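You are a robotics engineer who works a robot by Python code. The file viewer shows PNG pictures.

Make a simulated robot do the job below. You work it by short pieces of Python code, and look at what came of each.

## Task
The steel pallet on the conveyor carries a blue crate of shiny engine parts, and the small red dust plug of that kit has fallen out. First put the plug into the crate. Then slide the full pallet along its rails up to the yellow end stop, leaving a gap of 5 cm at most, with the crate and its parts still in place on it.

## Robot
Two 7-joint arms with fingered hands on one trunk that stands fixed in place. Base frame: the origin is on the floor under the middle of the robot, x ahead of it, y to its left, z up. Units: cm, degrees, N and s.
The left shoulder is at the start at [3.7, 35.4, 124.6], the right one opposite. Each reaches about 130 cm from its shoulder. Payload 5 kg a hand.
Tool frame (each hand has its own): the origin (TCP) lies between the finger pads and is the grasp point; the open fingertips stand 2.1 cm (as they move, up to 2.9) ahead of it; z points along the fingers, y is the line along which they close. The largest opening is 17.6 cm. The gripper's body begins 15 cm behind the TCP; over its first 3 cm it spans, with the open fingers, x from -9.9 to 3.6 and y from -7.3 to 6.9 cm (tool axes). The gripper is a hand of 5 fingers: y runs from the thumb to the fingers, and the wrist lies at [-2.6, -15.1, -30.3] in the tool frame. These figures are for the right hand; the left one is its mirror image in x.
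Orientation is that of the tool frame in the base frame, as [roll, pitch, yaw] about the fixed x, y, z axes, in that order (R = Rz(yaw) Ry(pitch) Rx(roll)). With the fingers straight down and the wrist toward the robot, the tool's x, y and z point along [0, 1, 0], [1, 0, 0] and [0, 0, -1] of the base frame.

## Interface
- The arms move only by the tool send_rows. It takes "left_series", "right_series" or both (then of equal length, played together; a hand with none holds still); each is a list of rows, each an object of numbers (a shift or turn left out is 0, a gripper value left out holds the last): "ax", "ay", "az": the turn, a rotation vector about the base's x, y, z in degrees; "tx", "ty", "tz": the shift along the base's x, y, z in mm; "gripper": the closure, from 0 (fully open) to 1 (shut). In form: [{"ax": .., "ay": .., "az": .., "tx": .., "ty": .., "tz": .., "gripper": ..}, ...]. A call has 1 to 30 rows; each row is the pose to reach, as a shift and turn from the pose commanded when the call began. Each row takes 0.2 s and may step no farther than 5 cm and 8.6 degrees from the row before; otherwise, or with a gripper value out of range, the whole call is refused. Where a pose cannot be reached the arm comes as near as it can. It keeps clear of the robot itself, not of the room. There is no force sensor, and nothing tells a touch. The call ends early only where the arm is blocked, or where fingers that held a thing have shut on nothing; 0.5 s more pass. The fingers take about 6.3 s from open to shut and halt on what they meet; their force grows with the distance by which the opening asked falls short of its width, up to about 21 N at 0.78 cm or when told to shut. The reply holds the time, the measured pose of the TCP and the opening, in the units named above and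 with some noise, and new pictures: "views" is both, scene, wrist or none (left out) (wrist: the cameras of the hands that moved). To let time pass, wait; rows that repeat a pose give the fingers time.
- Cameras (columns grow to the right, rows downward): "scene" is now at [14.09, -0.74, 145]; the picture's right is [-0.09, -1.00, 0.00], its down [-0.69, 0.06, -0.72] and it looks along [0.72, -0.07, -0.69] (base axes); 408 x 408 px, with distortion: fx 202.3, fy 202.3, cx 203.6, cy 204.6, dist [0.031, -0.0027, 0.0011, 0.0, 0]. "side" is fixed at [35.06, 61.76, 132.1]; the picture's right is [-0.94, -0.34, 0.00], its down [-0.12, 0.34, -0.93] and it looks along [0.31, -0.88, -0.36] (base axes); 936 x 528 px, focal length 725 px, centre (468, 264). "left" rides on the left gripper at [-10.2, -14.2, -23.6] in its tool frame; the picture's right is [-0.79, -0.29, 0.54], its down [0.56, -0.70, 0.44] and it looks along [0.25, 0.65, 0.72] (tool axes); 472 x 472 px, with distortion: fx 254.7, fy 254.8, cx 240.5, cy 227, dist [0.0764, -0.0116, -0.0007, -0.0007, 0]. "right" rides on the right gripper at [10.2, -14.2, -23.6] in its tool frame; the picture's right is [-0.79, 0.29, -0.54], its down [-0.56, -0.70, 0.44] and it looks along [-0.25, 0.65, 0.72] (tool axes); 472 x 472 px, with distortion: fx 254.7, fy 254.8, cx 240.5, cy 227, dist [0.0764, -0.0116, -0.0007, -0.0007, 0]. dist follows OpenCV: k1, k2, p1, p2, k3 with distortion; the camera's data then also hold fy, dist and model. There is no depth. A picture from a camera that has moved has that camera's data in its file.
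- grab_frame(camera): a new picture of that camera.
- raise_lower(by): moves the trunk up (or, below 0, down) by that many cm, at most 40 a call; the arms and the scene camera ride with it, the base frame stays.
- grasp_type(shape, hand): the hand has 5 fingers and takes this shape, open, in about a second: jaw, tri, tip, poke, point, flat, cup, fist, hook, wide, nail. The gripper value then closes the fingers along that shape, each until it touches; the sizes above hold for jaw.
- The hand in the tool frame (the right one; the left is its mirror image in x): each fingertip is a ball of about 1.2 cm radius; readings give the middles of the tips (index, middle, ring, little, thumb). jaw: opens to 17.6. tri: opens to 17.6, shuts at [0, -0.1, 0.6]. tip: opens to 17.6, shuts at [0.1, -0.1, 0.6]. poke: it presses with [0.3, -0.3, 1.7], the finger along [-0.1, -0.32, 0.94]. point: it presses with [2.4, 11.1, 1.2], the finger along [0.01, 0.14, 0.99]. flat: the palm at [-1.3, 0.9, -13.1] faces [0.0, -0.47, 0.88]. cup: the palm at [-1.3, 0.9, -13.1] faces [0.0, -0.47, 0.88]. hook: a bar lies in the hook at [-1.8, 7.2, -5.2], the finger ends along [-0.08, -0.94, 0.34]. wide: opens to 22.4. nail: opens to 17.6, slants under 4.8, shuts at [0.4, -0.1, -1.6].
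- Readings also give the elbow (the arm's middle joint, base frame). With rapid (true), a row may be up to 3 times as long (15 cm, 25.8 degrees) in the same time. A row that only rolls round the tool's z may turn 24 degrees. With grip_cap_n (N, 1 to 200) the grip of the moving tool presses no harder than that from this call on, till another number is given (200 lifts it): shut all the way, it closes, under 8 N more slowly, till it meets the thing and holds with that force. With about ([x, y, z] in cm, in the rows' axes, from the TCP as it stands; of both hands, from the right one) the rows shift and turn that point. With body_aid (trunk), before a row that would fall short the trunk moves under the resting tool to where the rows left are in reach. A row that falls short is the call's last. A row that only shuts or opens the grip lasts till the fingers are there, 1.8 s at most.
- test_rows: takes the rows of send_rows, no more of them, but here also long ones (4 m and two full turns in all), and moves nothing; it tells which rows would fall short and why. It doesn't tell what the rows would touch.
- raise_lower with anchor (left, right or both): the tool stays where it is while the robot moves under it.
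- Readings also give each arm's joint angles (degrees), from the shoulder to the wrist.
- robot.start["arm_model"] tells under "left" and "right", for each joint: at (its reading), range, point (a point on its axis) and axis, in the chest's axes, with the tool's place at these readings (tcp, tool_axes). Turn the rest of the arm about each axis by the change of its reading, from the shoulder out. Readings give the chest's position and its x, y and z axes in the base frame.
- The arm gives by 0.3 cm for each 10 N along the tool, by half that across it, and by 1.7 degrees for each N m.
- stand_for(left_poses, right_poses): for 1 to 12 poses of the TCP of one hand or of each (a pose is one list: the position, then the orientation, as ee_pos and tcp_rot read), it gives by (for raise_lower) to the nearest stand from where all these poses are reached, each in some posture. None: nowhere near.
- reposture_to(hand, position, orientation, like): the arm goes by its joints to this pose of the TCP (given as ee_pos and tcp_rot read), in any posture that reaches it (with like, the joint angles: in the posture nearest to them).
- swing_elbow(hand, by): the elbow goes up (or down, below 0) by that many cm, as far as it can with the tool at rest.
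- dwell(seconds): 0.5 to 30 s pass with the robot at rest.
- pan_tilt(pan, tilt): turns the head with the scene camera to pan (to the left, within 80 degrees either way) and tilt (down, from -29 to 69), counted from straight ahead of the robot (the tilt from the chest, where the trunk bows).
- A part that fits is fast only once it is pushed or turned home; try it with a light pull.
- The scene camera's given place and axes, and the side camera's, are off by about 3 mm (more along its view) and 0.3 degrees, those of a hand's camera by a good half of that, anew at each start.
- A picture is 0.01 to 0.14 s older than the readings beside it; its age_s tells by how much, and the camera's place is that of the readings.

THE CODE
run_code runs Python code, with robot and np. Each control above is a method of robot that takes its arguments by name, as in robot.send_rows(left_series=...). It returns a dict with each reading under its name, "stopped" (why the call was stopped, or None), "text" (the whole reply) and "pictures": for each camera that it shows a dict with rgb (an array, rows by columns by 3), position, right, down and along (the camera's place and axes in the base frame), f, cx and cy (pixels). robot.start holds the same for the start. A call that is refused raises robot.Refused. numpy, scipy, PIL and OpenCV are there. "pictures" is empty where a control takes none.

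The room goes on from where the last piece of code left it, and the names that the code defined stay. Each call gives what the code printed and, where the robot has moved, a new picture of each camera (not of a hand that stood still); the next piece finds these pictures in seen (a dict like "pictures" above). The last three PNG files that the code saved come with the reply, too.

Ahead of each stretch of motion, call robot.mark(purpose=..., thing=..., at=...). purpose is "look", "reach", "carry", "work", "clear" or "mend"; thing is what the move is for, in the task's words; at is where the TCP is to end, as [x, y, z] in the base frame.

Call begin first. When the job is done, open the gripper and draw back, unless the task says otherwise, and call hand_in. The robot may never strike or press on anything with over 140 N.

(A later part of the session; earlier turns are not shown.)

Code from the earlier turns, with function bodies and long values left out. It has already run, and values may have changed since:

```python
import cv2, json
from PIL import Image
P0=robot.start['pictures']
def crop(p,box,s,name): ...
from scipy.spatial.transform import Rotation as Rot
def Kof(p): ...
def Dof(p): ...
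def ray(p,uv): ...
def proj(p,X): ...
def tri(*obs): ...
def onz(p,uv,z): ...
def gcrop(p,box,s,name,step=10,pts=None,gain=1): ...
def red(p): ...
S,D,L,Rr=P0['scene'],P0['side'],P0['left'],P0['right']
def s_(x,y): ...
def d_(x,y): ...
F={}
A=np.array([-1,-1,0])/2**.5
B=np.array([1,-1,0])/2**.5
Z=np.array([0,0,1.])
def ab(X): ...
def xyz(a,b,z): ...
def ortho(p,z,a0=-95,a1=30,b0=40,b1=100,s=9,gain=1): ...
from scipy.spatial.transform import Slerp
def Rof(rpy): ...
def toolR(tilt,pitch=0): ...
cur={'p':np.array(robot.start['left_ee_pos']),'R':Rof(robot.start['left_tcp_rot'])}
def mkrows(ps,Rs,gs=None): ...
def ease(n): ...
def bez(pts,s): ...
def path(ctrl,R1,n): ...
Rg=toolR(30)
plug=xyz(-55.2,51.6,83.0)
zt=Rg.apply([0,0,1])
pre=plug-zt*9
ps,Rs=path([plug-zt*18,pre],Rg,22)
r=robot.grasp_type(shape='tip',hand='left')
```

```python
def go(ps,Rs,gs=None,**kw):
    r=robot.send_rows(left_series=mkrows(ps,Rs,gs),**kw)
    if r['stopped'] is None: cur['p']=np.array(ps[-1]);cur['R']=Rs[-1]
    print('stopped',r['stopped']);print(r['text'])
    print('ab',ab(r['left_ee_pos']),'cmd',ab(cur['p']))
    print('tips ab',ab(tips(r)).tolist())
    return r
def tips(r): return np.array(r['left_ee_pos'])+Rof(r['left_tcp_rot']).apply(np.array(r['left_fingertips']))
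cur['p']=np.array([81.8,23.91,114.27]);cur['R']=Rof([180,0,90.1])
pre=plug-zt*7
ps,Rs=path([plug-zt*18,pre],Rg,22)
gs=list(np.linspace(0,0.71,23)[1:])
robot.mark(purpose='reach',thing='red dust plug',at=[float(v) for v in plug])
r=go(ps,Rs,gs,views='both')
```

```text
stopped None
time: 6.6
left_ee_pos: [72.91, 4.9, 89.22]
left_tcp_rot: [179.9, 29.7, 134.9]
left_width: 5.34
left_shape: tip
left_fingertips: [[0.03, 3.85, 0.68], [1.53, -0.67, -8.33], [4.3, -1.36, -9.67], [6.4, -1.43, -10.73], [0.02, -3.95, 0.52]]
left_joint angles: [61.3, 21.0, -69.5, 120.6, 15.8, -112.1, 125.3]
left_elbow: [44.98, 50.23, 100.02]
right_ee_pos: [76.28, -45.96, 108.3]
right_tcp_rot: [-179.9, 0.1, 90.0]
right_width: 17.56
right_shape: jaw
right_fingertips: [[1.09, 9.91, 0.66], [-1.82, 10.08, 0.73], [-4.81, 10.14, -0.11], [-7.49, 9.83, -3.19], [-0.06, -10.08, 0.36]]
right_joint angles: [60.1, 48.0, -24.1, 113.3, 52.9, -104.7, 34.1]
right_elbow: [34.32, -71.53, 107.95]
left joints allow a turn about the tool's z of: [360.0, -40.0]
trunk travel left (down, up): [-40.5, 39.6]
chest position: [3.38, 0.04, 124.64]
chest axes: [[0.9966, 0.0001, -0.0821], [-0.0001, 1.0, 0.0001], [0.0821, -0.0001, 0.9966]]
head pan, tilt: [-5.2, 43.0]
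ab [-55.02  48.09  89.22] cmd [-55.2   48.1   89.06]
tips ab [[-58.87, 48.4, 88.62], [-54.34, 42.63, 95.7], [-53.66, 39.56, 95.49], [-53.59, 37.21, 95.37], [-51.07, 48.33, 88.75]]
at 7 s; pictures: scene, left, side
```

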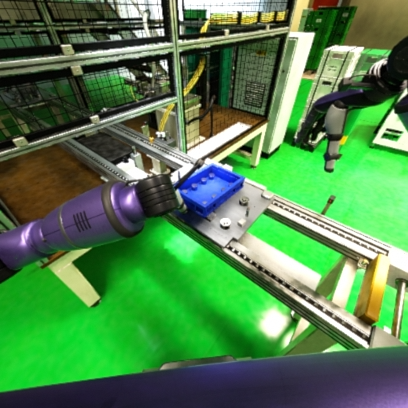

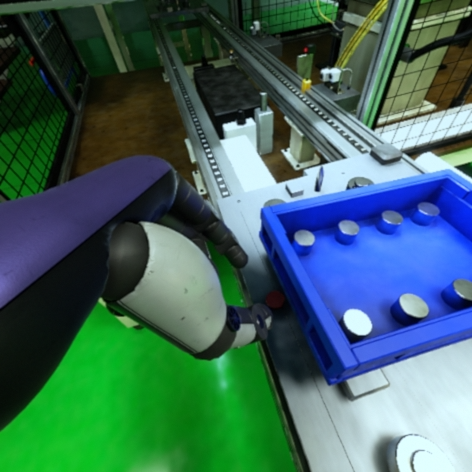

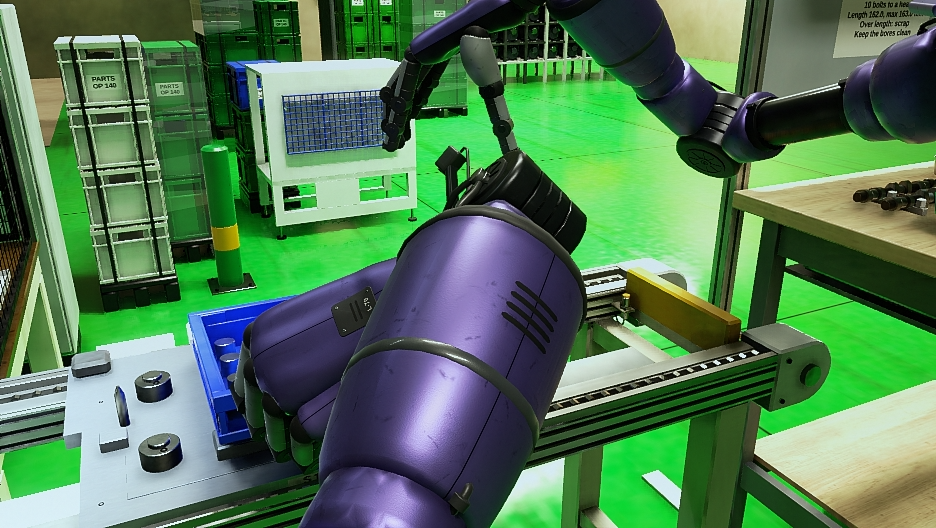

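```python
P1=dict(seen); L1=P1['left'];D1=P1['side'];S1=P1['scene']
def avg(cam,n=6):
    ps=[robot.grab_frame(camera=cam)['pictures'][cam] for _ in range(n)]
    q=dict(ps[0]); q['rgb']=np.mean([p['rgb'] for p in ps],0)
    for k in ['position','right','down','along']: q[k]=np.mean([p[k] for p in ps],0)
    return q
L1=avg('left'); print(L1['position'],P1['left']['position'],red(L1))
gcrop(L1,(215,230,345,360),8,'a.png',pts=[plug]+list(tips(r)[[0,4]]),gain=1.7)
gcrop(L1,(200,130,472,472),3.5,'b.png')
gcrop(D1,(40,290,280,528),4.5,'c.png')
```

```text
[ 60.76  -3.23 114.75] [ 60.76  -3.23 114.75] [([304, 48, 4, 4, 14], [305.3, 49.5]), ([30, 58, 3, 7, 12], [30.8, 61.0])]
at 7 s; pictures: a.png, b.png, c.png
```

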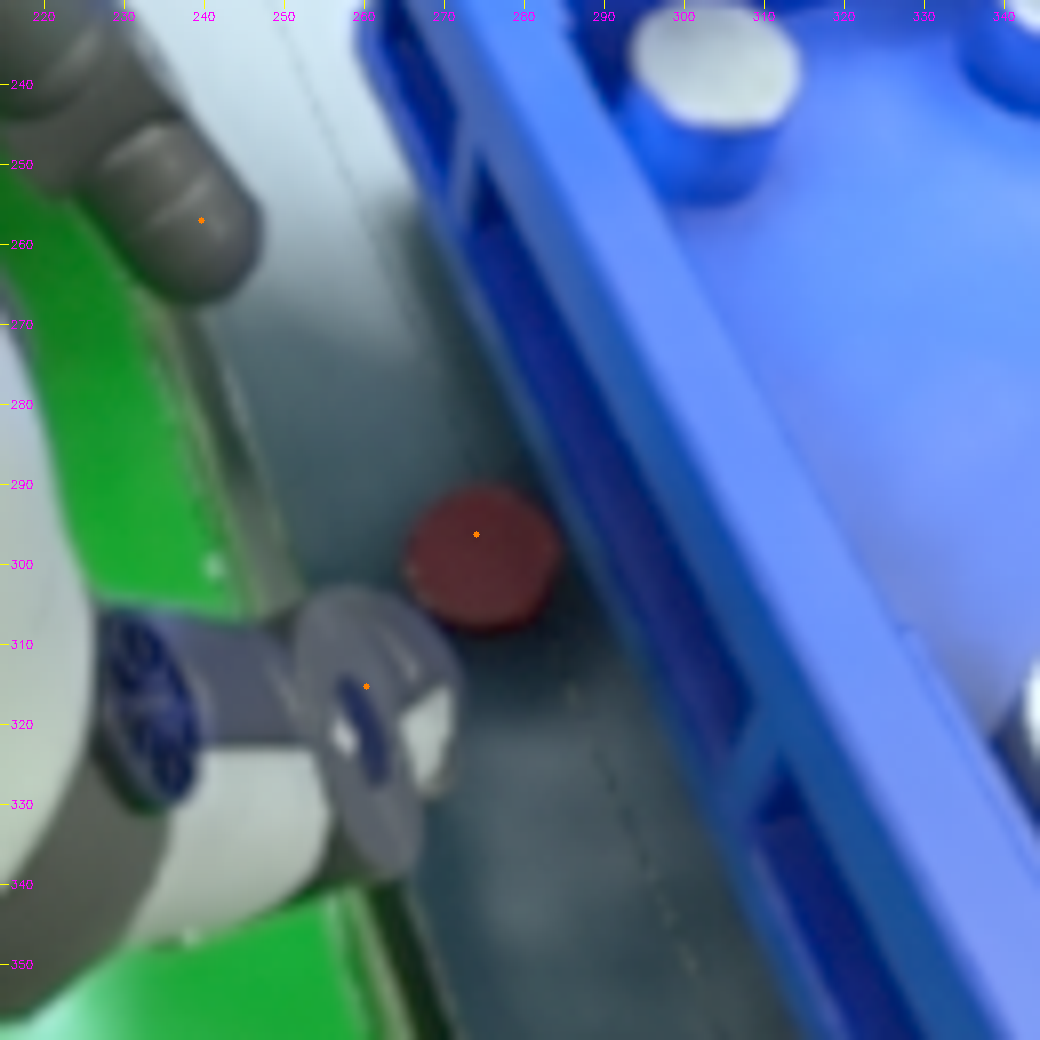

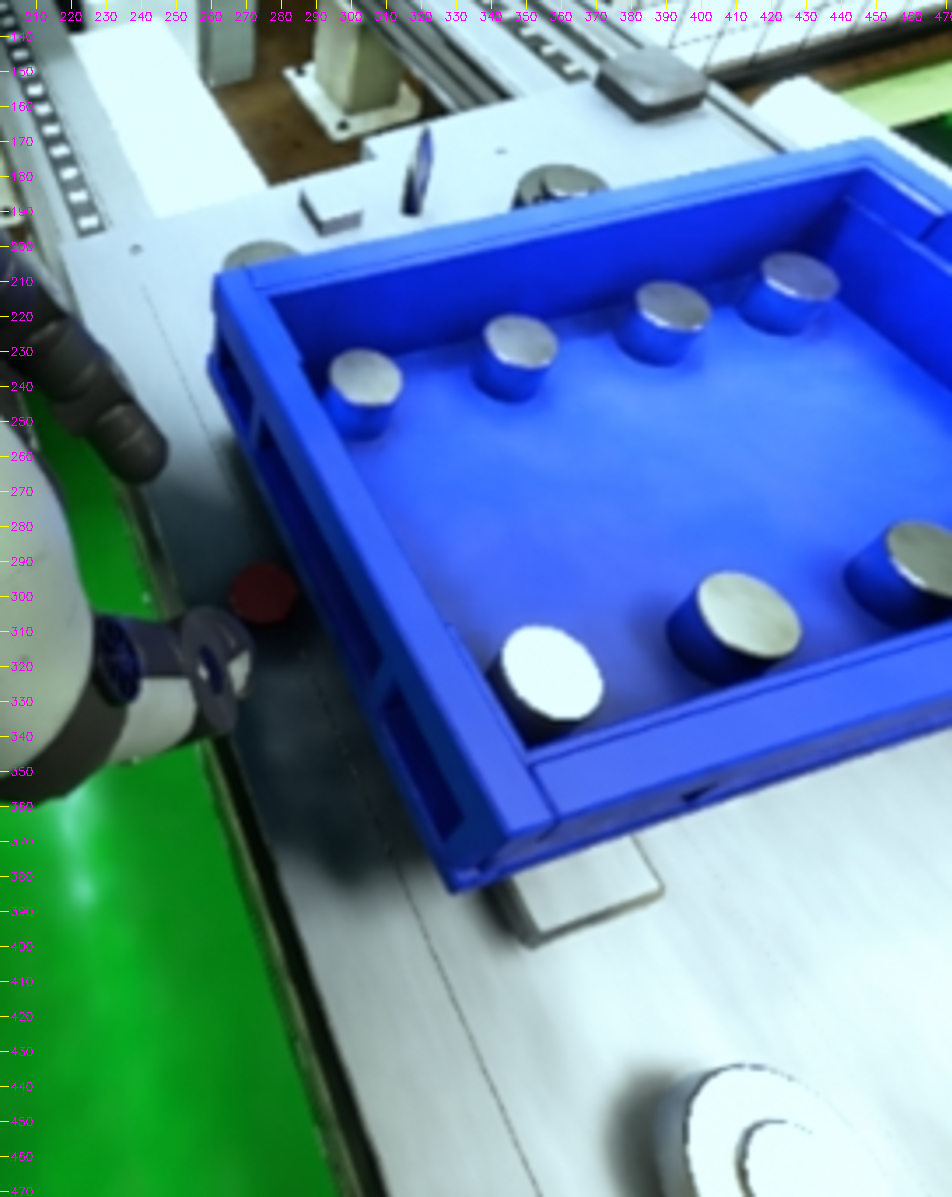

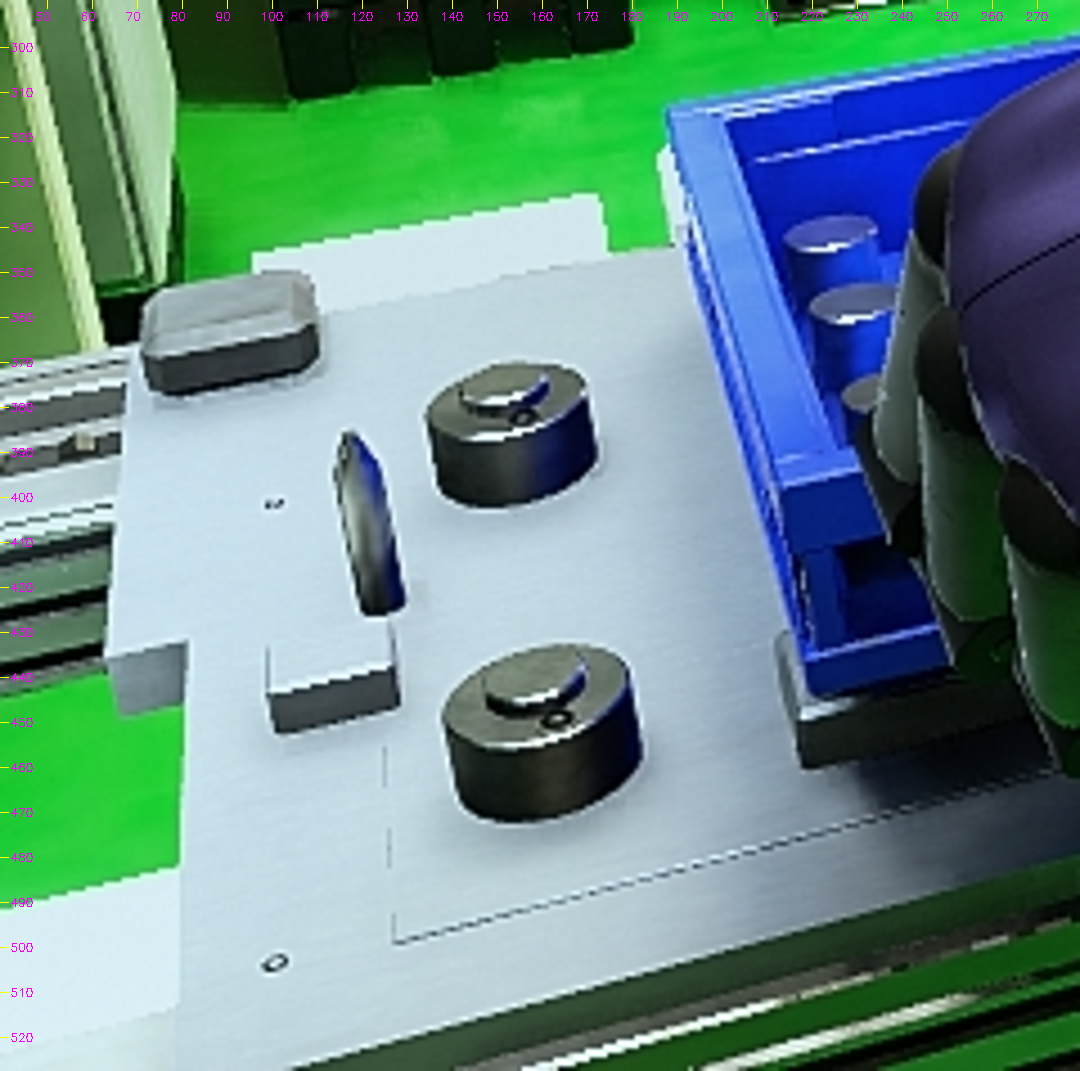

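```python
from scipy.optimize import least_squares
def l1(x,y): return (200+x/3.5-.5,130+y/3.5-.5)
def d1(x,y): return (40+x/4.5-.5,290+y/4.5-.5)
def l0(x,y): return (300+x/4.5-.5,100+y/4.5-.5)
def r0(x,y): return (x/4-.5,50+y/4-.5)
cams={'S':(S,0),'D':(D,1),'L':(L,2),'L1':(L1,2),'R':(Rr,3)}
O={
'plug':[('S',(182.9,210.5)),('D',(307.1,446)),('L1',(274.8,299.2))],
'L1':[('S',s_(488,210)),('D',d1(831,233)),('L',l0(691,281)),('R',r0(266,348)),('L1',l1(800,277))],
'L2':[('S',s_(443,238)),('D',d_(206,295)),('L',l0(668,396)),('R',r0(91,319)),('L1',l1(672,307))],
'L3':[('S',s_(386,272)),('D',d_(233,362)),('L',l0(641,542)),('L1',l1(520,343))],
'L4':[('S',s_(326,305)),('L',l0(613,700)),('L1',l1(365,377))],
'R2':[('D',d_(508,235)),('R',r0(137,552))],
'R3':[('S',s_(504,335)),('D',d_(552,293)),('L1',l1(749,615))],
'R4':[('S',s_(448,375)),('L1',l1(551,673))],
'hole fl':[('D',d1(274,503)),('L',l0(271,390)),('R',r0(131,137)),('L1',l1(501,151))],
'hole nl':[('D',d1(275,963)),('L',l0(165,773)),('L1',l1(136,249))],
'hole fr':[('D',d_(821,229)),('R',r0(293,913))],
'notch':[('D',d1(106,657)),('L',l0(161,492)),('L1',l1(362,152))],
'crate nl':[('D',d1(783,484)),('L1',l1(216,276))],
'crate nr':[('D',d_(745,302)),('L1',l1(505,838))],
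'crate nrb':[('D',d_(755,445)),('L1',l1(450,893))],
'crate nlb':[('D',d1(810,695)),('L1',l1(207,372))],
'crate fl':[('D',d1(668,107)),('L1',l1(868,138)),('R',r0(382,260)),('L',l0(588,150))],
}
def adj(p,x):
    q=dict(p); M=np.stack([p['right'],p['down'],p['along']],1)
    q['position']=p['position']+M@x[:3]; M2=M@Rot.from_rotvec(x[3:],degrees=True).as_matrix()
    q['right'],q['down'],q['along']=M2.T; return q
names=list(O); X0=np.array([tri(*[(cams[c][0],uv) for c,uv in O[n]])[0] for n in names])
sig=np.array([[.25,.25,.4,.25,.25,.25]]*2+[[.14,.14,.22,.15,.15,.15]]*2)
sig2=np.array([.05]*3+[.08]*3)
tipi=tips(r)[0]
def res(x):
    cx=x[:24].reshape(4,6); e=x[24:36].reshape(2,6); X=x[36:].reshape(-1,3); out=[(cx/sig).ravel(),(e/sig2).ravel()]
    C={k:adj(p,cx[i]+(e[0] if k=='L' else e[1] if k=='L1' else 0)) for k,(p,i) in cams.items()}
    for n,Xi in zip(names,X):
        for c,uv in O[n]: out.append((proj(C[c],Xi)[0]-uv)/(1.2 if n.startswith('crate') else .5))
    out.append((proj(C['L1'],tipi)[0]-(238.2,258.2))/1.5)
    zs=X[[names.index(k) for k in ['hole fl','hole nl','hole fr','notch']],2]; out.append((zs-zs.mean())/.05)
    return np.concatenate(out)
sol=least_squares(res,np.r_[np.zeros(36),X0.ravel()])
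print(sol.cost,len(sol.fun)-len(sol.x)); CX=sol.x[:24].reshape(4,6);print(CX.round(2))
sd=np.sqrt(np.diag(np.linalg.inv(sol.jac.T@sol.jac)))[36:].reshape(-1,3)
XS=dict(zip(names,sol.x[36:].reshape(-1,3)))
for n,s in zip(names,sd): print(n,ab(XS[n]),s.round(2))
```

```text
22.201224508196738 57
[[ 0.1   0.06 -0.16 -0.04  0.15 -0.02]
 [ 0.13  0.11  0.1  -0.11  0.1  -0.03]
 [ 0.1  -0.1   0.22  0.02  0.11  0.01]
 [ 0.02  0.01 -0.18  0.03 -0.03  0.04]]
plug [-55.    51.76  82.89] [0.13 0.12 0.23]
L1 [-60.18  77.73  85.31] [0.2  0.11 0.24]
L2 [-60.18  71.7   85.84] [0.18 0.11 0.23]
L3 [-60.17  64.73  86.48] [0.17 0.11 0.23]
L4 [-60.14  57.91  87.24] [0.17 0.11 0.26]
R2 [-48.27  71.68  85.91] [0.16 0.12 0.24]
R3 [-48.21  64.77  86.54] [0.16 0.12 0.25]
R4 [-47.98  57.59  87.93] [0.35 0.13 0.63]
hole fl [-76.47  74.97  81.48] [0.23 0.13 0.25]
hole nl [-76.48  53.    81.48] [0.18 0.15 0.24]
hole fr [-33.44  74.89  81.47] [0.15 0.14 0.25]
notch [-80.45  68.33  81.43] [0.23 0.14 0.25]
crate nl [-64.04  53.31  90.81] [0.2  0.17 0.24]
crate nr [-44.3   53.1   90.98] [0.16 0.14 0.28]
crate nrb [-44.35  52.75  85.51] [0.16 0.15 0.3 ]
crate nlb [-64.14  52.84  85.21] [0.21 0.19 0.27]
crate fl [-64.14  82.88  88.18] [0.28 0.15 0.27]
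at 7 s; pictures: none, as the robot has not moved
```

```python
grasp=xyz(-55.12,51.38,83.27)
robot.mark(purpose='reach',thing='red dust plug',at=[float(v) for v in grasp])
ps,Rs=path([grasp],Rg,9)
r=go(ps,Rs,list(np.linspace(0.71,0.77,10)[1:]),views='both')
L2=r['pictures']['left']
gcrop(L2,(205,230,335,360),8,'a.png',pts=[XS['plug']]+list(tips(r)[[0,4]]),gain=1.7)
```

```text
stopped None
time: 9.0
left_ee_pos: [75.11, 2.64, 83.58]
left_tcp_rot: [-179.7, 30.1, 135.2]
left_width: 4.08
left_shape: tip
left_fingertips: [[-0.13, 3.05, 0.58], [1.53, -0.66, -8.39], [4.32, -1.21, -9.81], [6.44, -1.42, -10.87], [-0.22, -3.11, 0.47]]
left_joint angles: [59.2, 19.4, -72.5, 114.3, 12.3, -105.8, 126.5]
left_elbow: [44.05, 48.65, 97.99]
right_ee_pos: [76.26, -45.95, 108.32]
right_tcp_rot: [-179.9, 0.0, 90.0]
right_width: 17.56
right_shape: jaw
right_fingertips: [[1.09, 9.91, 0.66], [-1.82, 10.08, 0.73], [-4.81, 10.14, -0.11], [-7.49, 9.83, -3.19], [-0.06, -10.08, 0.36]]
right_joint angles: [60.1, 48.0, -24.1, 113.2, 52.9, -104.7, 34.1]
right_elbow: [34.32, -71.53, 107.95]
left joints allow a turn about the tool's z of: [360.0, -50.0]
trunk travel left (down, up): [-40.5, 39.6]
chest position: [3.35, 0.05, 124.63]
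chest axes: [[0.9966, 0.0001, -0.0819], [-0.0001, 1.0, 0.0], [0.0819, 0.0, 0.9966]]
head pan, tilt: [-5.2, 43.0]
ab [-54.98  51.24  83.58] cmd [-55.12  51.38  83.27]
tips ab [[-58.03, 51.64, 83.13], [-54.34, 45.71, 90.07], [-53.79, 42.59, 89.91], [-53.58, 40.22, 89.76], [-51.87, 51.67, 83.3]]
at 9 s; pictures: scene, left, side, a.png
```

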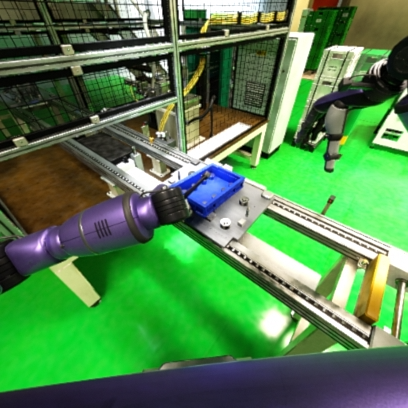

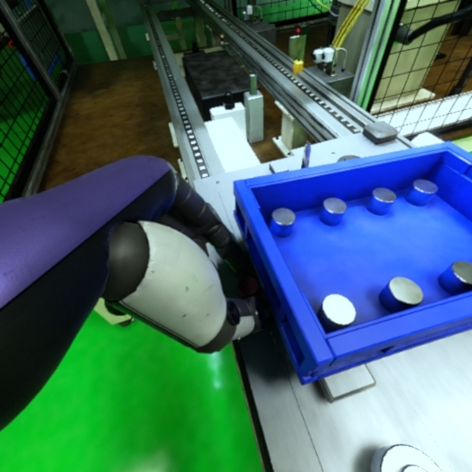

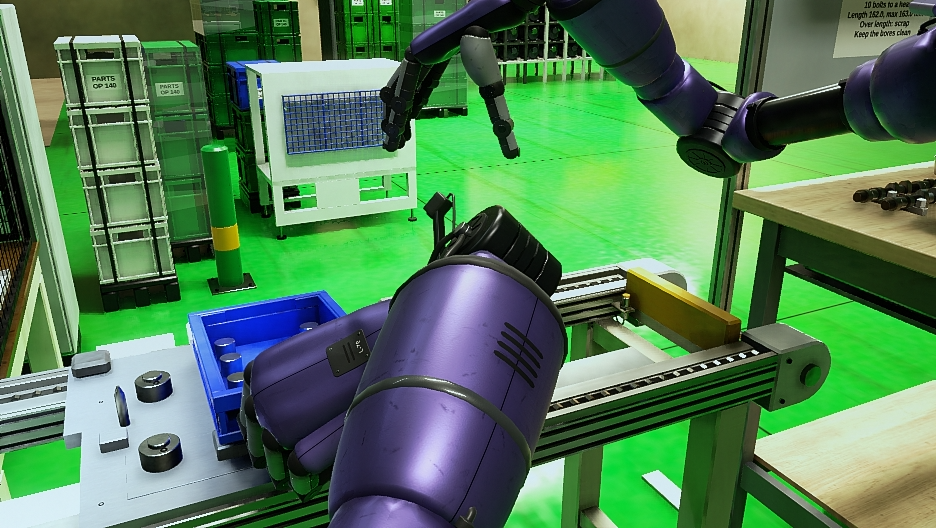

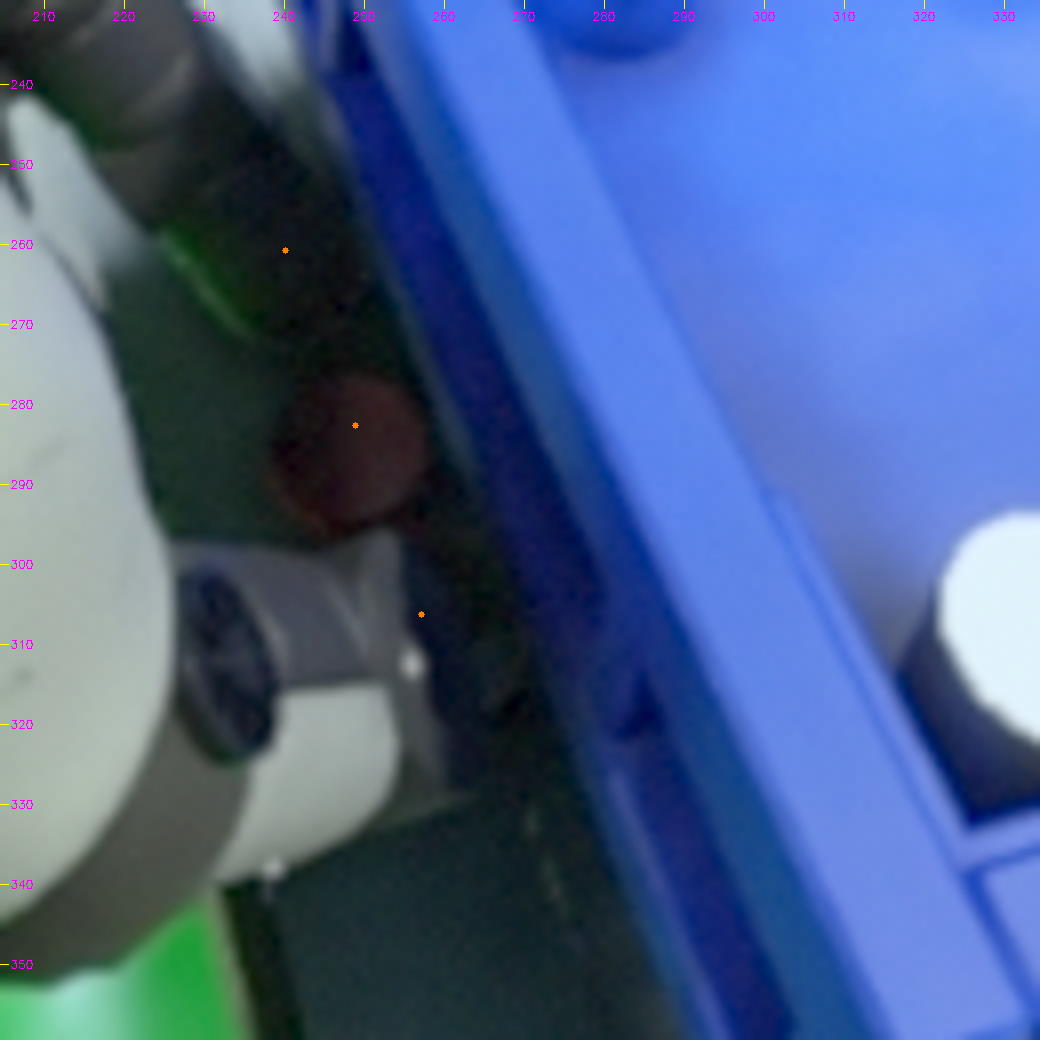

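```python
r=go([cur['p']],[cur['R']],[1.0],grip_cap_n=8,views='wrist')
L3=r['pictures']['left']
gcrop(avg('left'),(205,230,335,360),8,'a.png',pts=[XS['plug']]+list(tips(r)[[0,4]]),gain=2.2)
```

```text
stopped None
time: 10.7
left_ee_pos: [75.08, 2.53, 83.56]
left_tcp_rot: [-179.6, 30.2, 135.0]
left_width: 1.52
left_shape: tip
left_fingertips: [[-0.14, 1.82, 0.68], [1.55, -0.64, -9.3], [4.33, -1.1, -10.68], [6.24, -1.21, -11.69], [-0.2, -2.38, 0.59]]
left_joint angles: [59.2, 19.4, -72.5, 114.4, 12.2, -105.8, 126.6]
left_elbow: [44.05, 48.65, 97.99]
right_ee_pos: [76.25, -45.97, 108.33]
right_tcp_rot: [-179.9, 0.0, 90.0]
right_width: 17.56
right_shape: jaw
right_fingertips: [[1.09, 9.91, 0.66], [-1.82, 10.08, 0.73], [-4.81, 10.14, -0.11], [-7.49, 9.83, -3.19], [-0.06, -10.08, 0.36]]
right_joint angles: [60.1, 48.0, -24.1, 113.3, 52.9, -104.7, 34.1]
right_elbow: [34.32, -71.53, 107.95]
left joints allow a turn about the tool's z of: [360.0, -50.0]
trunk travel left (down, up): [-40.5, 39.6]
chest position: [3.34, 0.03, 124.62]
chest axes: [[0.9967, 0.0001, -0.0818], [-0.0001, 1.0, 0.0001], [0.0818, -0.0001, 0.9967]]
head pan, tilt: [-5.2, 43.0]
ab [-54.88  51.3   83.56] cmd [-55.12  51.38  83.27]
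tips ab [[-56.69, 51.77, 83.03], [-54.3, 45.28, 90.82], [-53.85, 42.18, 90.62], [-53.75, 40.02, 90.53], [-52.49, 51.76, 83.17]]
at 11 s; pictures: scene, left, side, a.png
```

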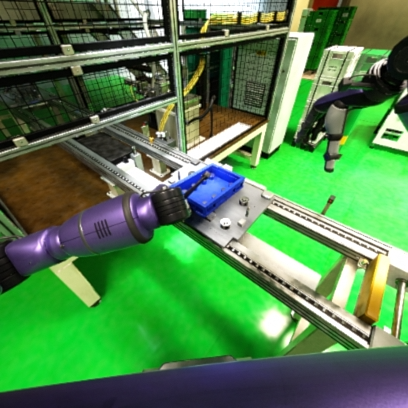

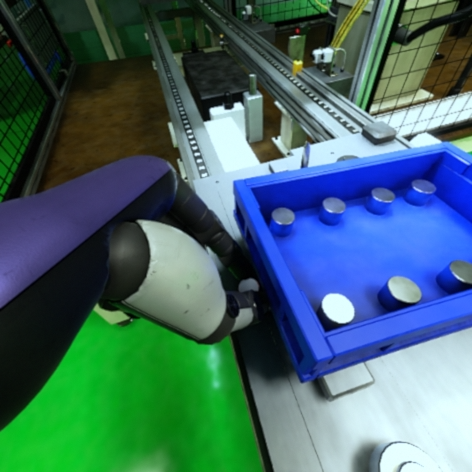

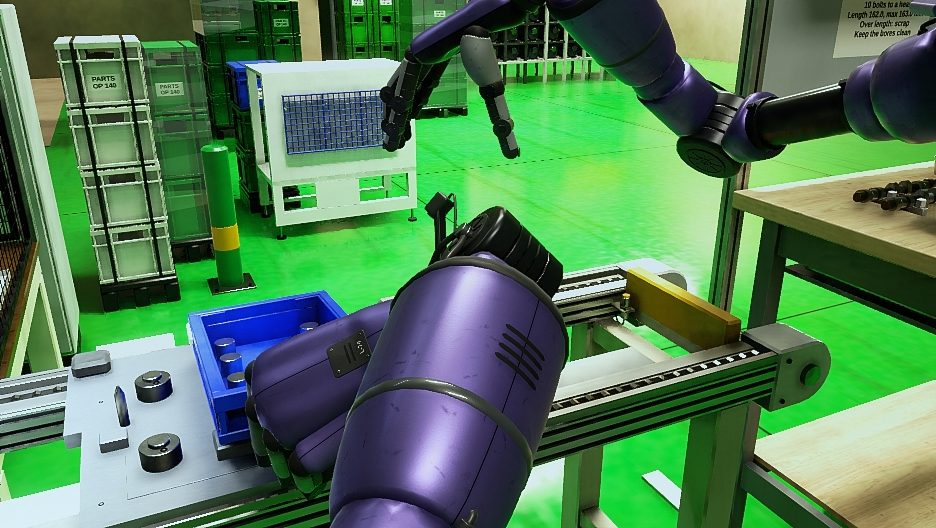

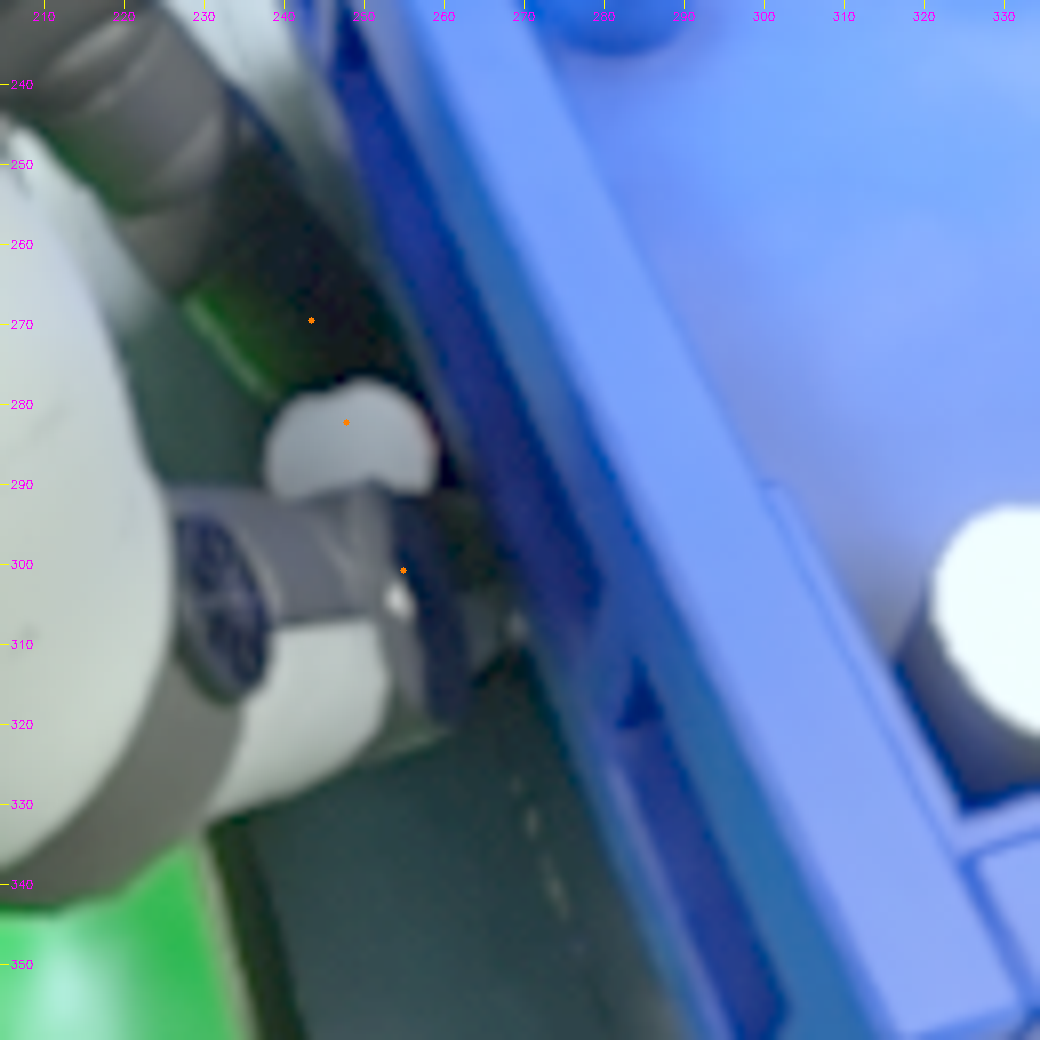

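```python
drop=xyz(-54.3,70,85.5)
robot.mark(purpose='carry',thing='red dust plug',at=[float(v) for v in drop])
ps,Rs=path([grasp+xyz(0,-1.1,2.2)],Rg,5)
r=go(ps,Rs,views='wrist')
L4=avg('left')
gcrop(L4,(205,230,335,360),8,'a.png',pts=[XS['plug']]+list(tips(r)[[0,4]]),gain=1.8)
```

```text
stopped stopped in row 5 (left hand): the held thing left the tool; the commanded pose is now the measured one
time: 12.2
left_ee_pos: [74.4, 3.39, 85.59]
left_tcp_rot: [179.9, 30.0, 134.9]
left_width: 0.0
left_shape: tip
left_fingertips: [[-0.15, 1.23, 0.78], [1.65, -0.49, -8.27], [4.37, -1.3, -9.61], [6.45, -1.48, -10.78], [0.02, -1.4, 0.52]]
left_joint angles: [60.1, 20.0, -71.9, 116.6, 13.4, -108.0, 126.4]
left_elbow: [44.19, 49.26, 98.87]
right_ee_pos: [76.28, -45.95, 108.32]
right_tcp_rot: [-179.9, 0.1, 90.0]
right_width: 17.56
right_shape: jaw
right_fingertips: [[1.09, 9.91, 0.66], [-1.82, 10.08, 0.73], [-4.81, 10.14, -0.11], [-7.49, 9.83, -3.19], [-0.06, -10.08, 0.36]]
right_joint angles: [60.0, 48.0, -24.1, 113.3, 52.9, -104.7, 34.1]
right_elbow: [34.32, -71.53, 107.95]
left joints allow a turn about the tool's z of: [360.0, -40.0]
trunk travel left (down, up): [-40.5, 39.6]
chest position: [3.37, 0.04, 124.66]
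chest axes: [[0.9966, 0.0001, -0.0819], [-0.0001, 1.0, 0.0001], [0.0819, 0.0, 0.9966]]
head pan, tilt: [-5.2, 43.0]
stopped in row 5 (left hand): the held thing left the tool; the commanded pose is now the measured one
ab [-55.01  50.21  85.59] cmd [-55.12  51.38  83.27]
tips ab [[-56.24, 50.73, 84.99], [-54.51, 44.65, 91.93], [-53.7, 41.62, 91.73], [-53.53, 39.23, 91.7], [-53.61, 50.45, 85.13]]
at 12 s; pictures: scene, left, side, a.png
```

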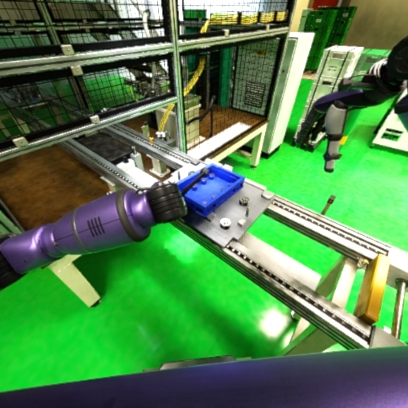

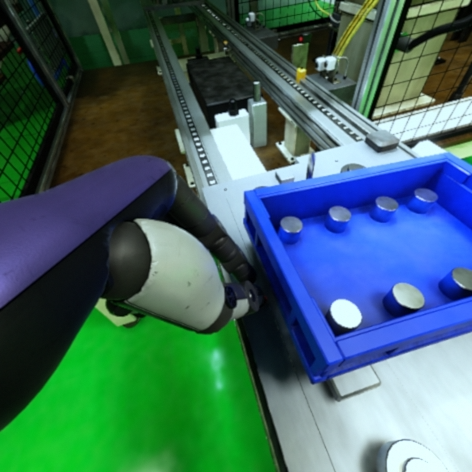

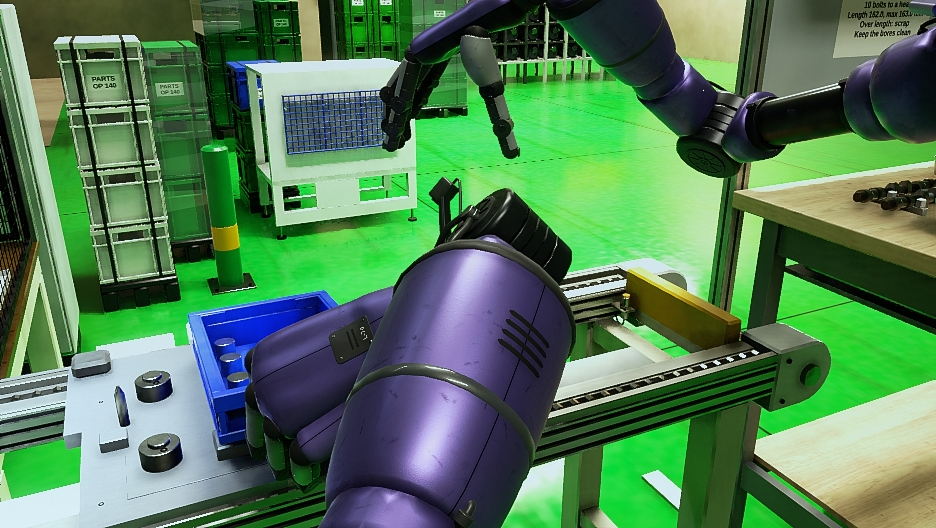

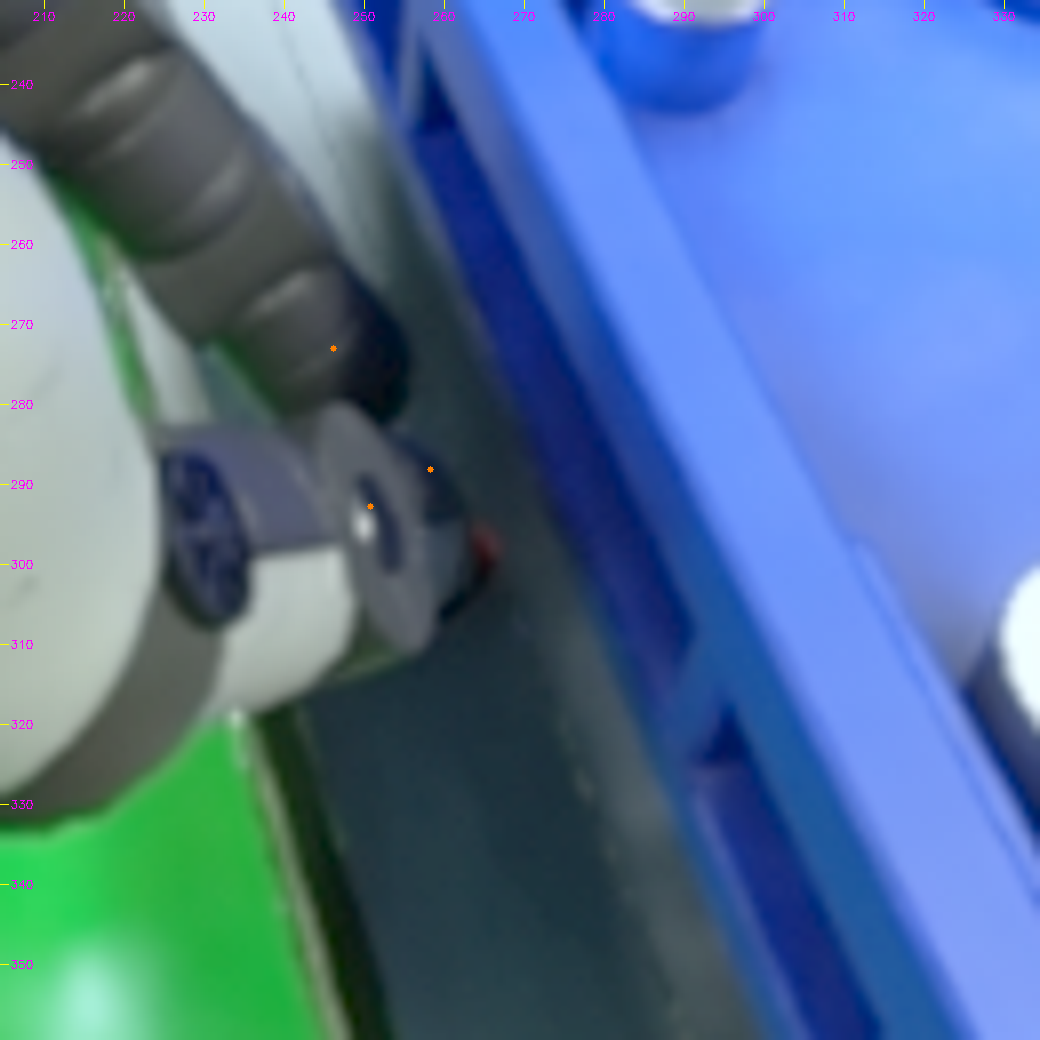

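```python
cur['p']=np.array(r['left_ee_pos']);cur['R']=Rof(r['left_tcp_rot'])
tgt=cur['p']-zt*1.8
robot.mark(purpose='mend',thing='red dust plug',at=[float(v) for v in tgt])
ps,Rs=path([tgt,tgt],Rg,10)
r=go(ps,Rs,list(np.linspace(1,0.70,11)[1:]),views='wrist')
L5=avg('left'); r5=r
gcrop(L5,(205,230,335,360),8,'a.png',pts=[XS['plug']]+list(tips(r)[[0,4]]),gain=1.8)
gcrop(D,(360,10,560,170),5.5,'b.png',gain=1.6)
gcrop(Rr,(160,180,340,420),4.5,'c.png',gain=1.6)
```

```text
stopped None
time: 15.1
left_ee_pos: [73.73, 4.16, 87.11]
left_tcp_rot: [179.9, 30.0, 134.8]
left_width: 5.43
left_shape: tip
left_fingertips: [[-0.54, 3.87, 0.71], [1.78, -0.66, -8.18], [4.37, -1.3, -9.61], [6.45, -1.48, -10.78], [-0.03, -4.09, 0.44]]
left_joint angles: [60.4, 20.7, -70.7, 118.5, 14.2, -109.6, 125.7]
left_elbow: [44.26, 49.88, 99.08]
right_ee_pos: [76.28, -45.96, 108.3]
right_tcp_rot: [-179.9, 0.1, 90.0]
right_width: 17.56
right_shape: jaw
right_fingertips: [[1.09, 9.91, 0.66], [-1.82, 10.08, 0.73], [-4.81, 10.14, -0.11], [-7.49, 9.83, -3.19], [-0.06, -10.08, 0.36]]
right_joint angles: [60.0, 48.0, -24.1, 113.3, 52.9, -104.7, 34.1]
right_elbow: [34.32, -71.53, 107.95]
left joints allow a turn about the tool's z of: [360.0, -40.0]
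trunk travel left (down, up): [-40.5, 39.6]
chest position: [3.38, 0.04, 124.66]
chest axes: [[0.9966, 0.0, -0.082], [0.0, 1.0, 0.0001], [0.082, -0.0001, 0.9966]]
head pan, tilt: [-5.2, 43.0]
ab [-55.08  49.19  87.11] cmd [-55.01  49.31  87.15]
tips ab [[-58.94, 50.03, 86.77], [-54.42, 43.56, 93.3], [-53.79, 40.6, 93.25], [-53.62, 38.21, 93.22], [-50.99, 49.43, 86.74]]
at 15 s; pictures: scene, left, side, a.png, b.png, c.png
```

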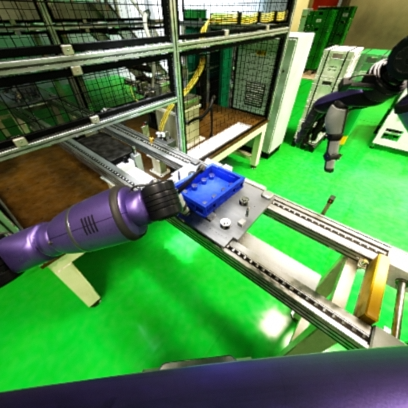

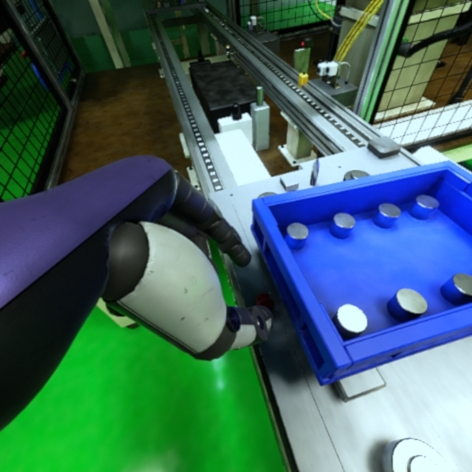

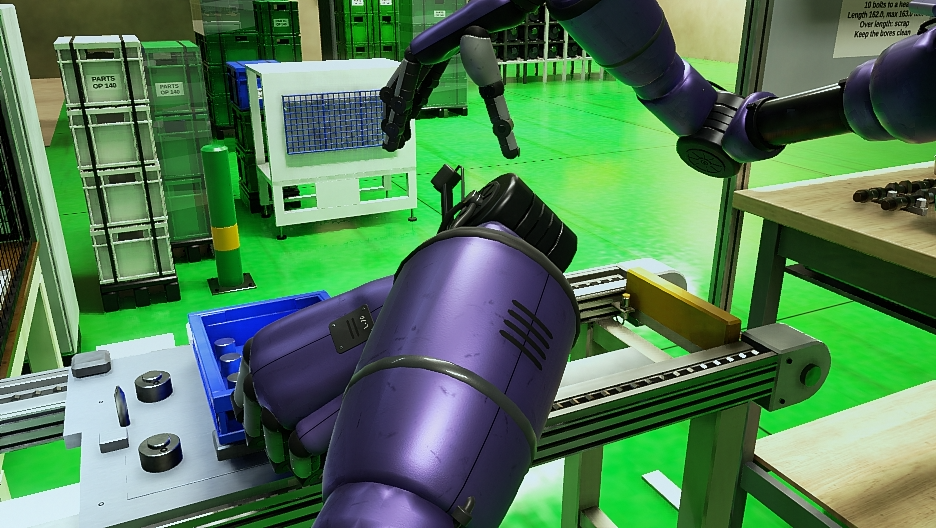

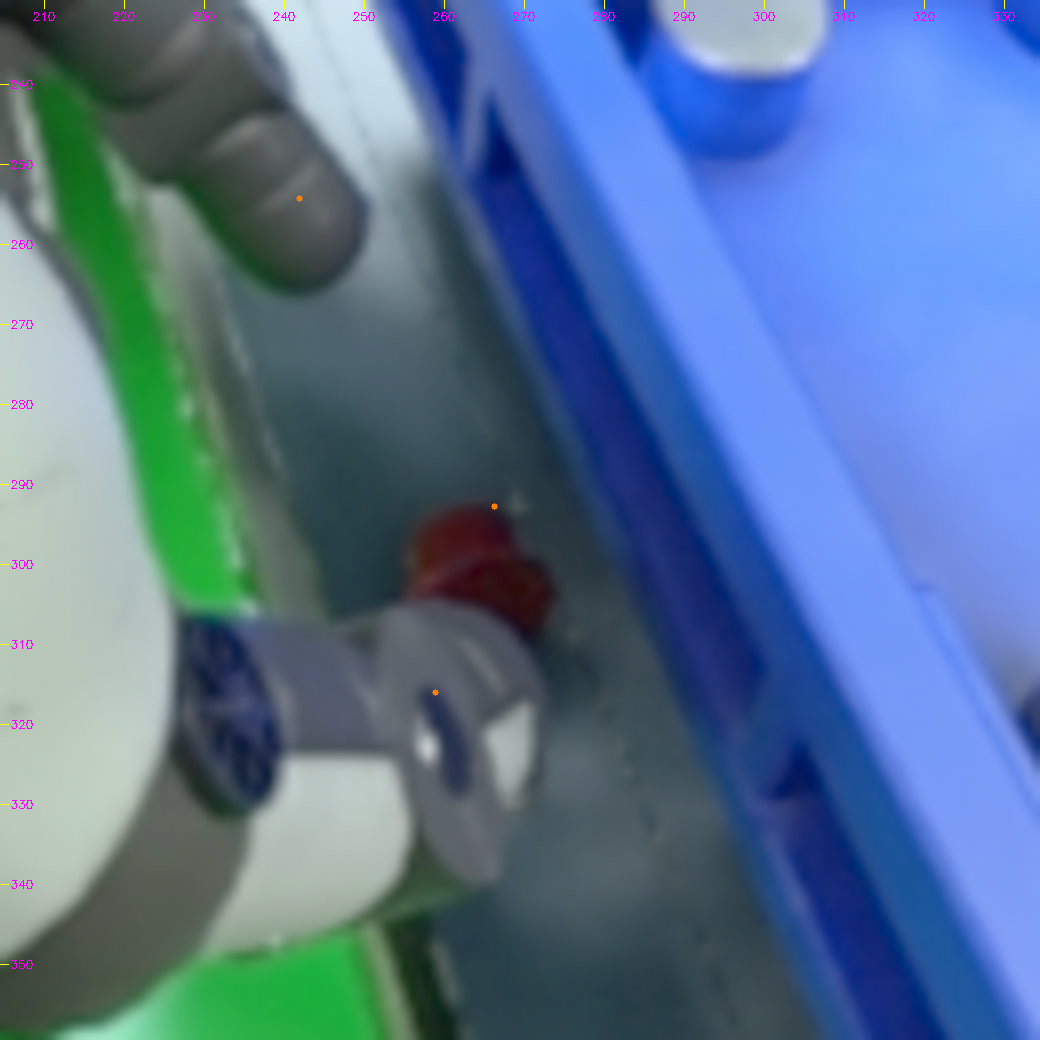

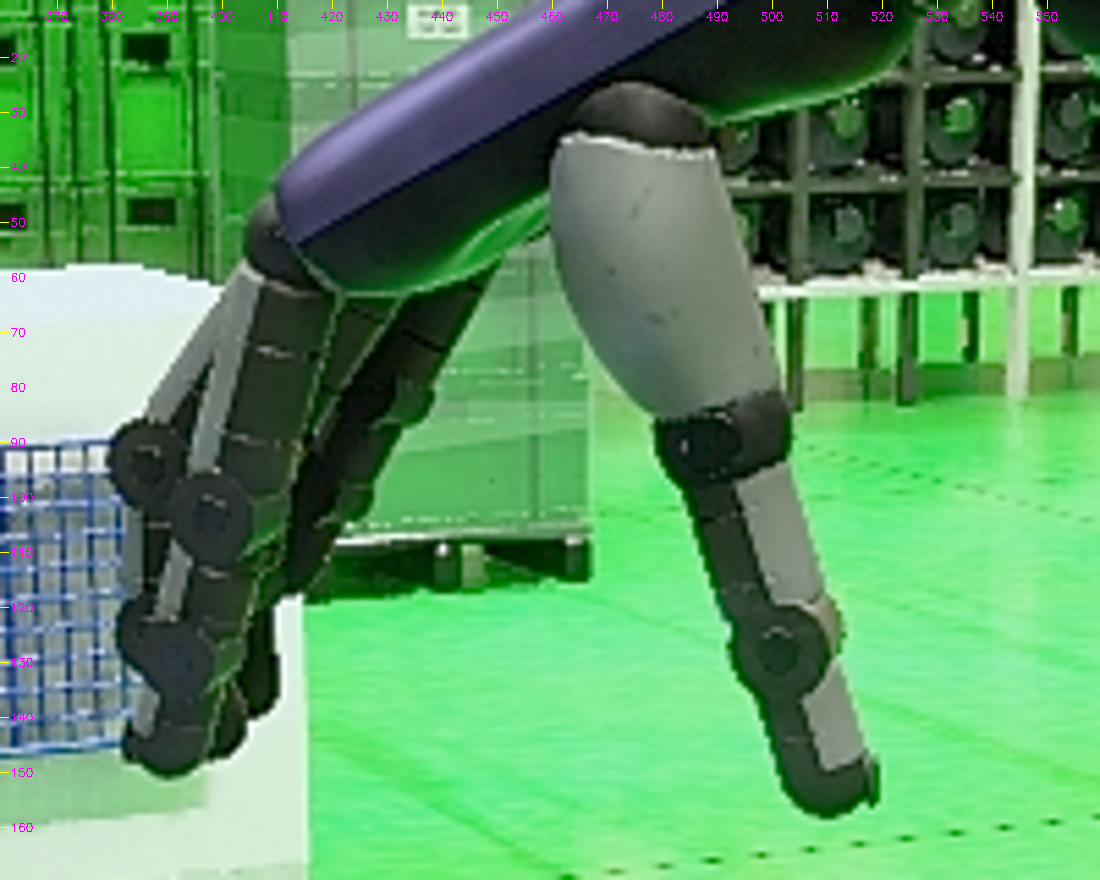

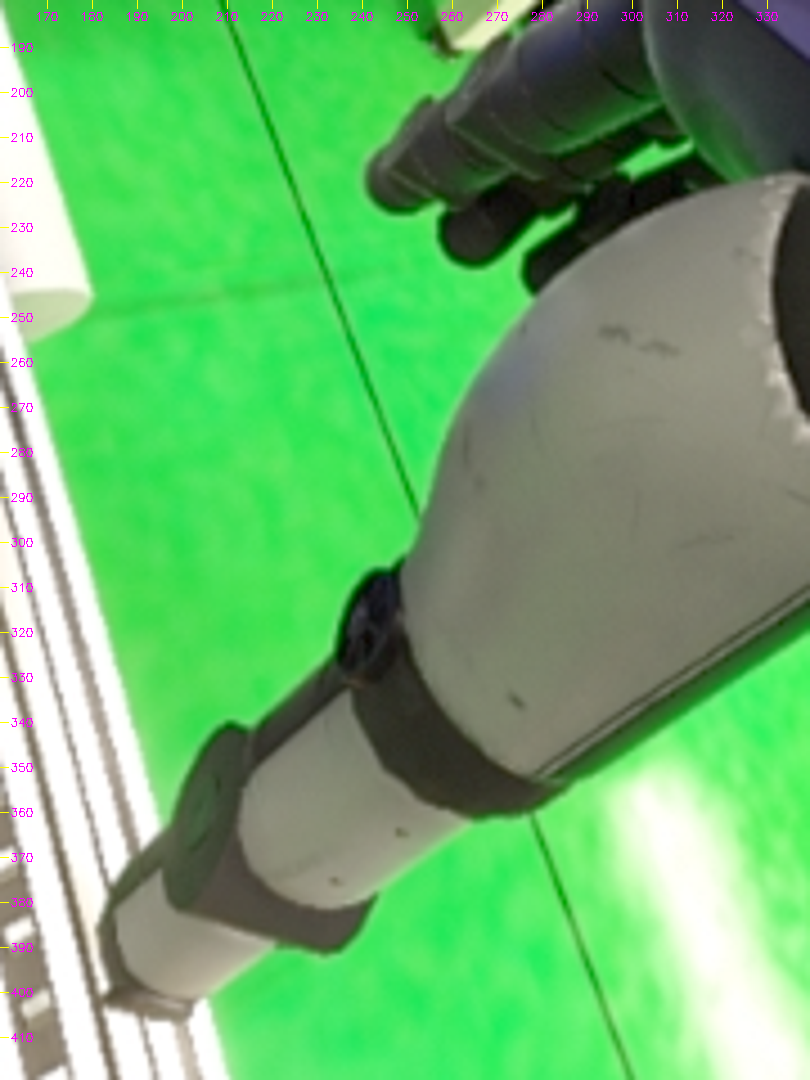

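```python
def plugmodel(a,b,yaw,zp=81.55,rf=1.2,rs=0.8,Ln=1.4):
    # flange face centre at a,b; axis from stem end to flange
    t=np.arctan((rf-rs)/(Ln-0.2)); h=np.cos(np.radians(yaw))*A+np.sin(np.radians(yaw))*B
    n=np.cos(t)*h+np.sin(t)*Z; u=np.cross(Z,h); v=np.cross(n,u)
    c=xyz(a,b,zp+rf*np.cos(t)+0.2*np.sin(t)); th=np.linspace(0,2*np.pi,40)[:,None]
    ring=lambda c,r: c+r*(np.cos(th)*u+np.sin(th)*v)
    return [ring(c,rf),ring(c-Ln*n,rs)],c-0.7*n
def overlay(p,box,s,name,rings,gain=2,pts=None):
    gcrop(p,box,s,name,5,pts=pts,gain=gain); im=np.array(Image.open(name))
    im2=im.copy()
    for g in rings:
        uv=((proj(p,g)-box[:2]+.5)*s).astype(np.int32); cv2.polylines(im2,[uv],True,(0,255,255),1)
    Image.fromarray(np.hstack([im,im2])).save(name)
L5=avg('left',12); L5c=adj(L5,CX[2])
print(ab(onz(L5c,(264.5,305),82.75)),ab(onz(L5c,(261.5,294),83.1)),ab(onz(L5c,(262.5,299.5),83.9)))
c=ab(onz(L5c,(264.5,305),82.75))
rings,cen=plugmodel(c[0],c[1],0)
overlay(L5c,(240,280,290,325),13,'a.png',rings); print(ab(cen))
gcrop(avg('scene'),(160,190,210,235),16,'b.png',5,gain=1.6,pts=[cen])
```

```text
[-53.76  51.22  82.75] [-55.06  51.3   83.1 ] [-53.98  51.04  83.9 ]
[-54.42  51.22  82.53]
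at 15 s; pictures: a.png, b.png
```

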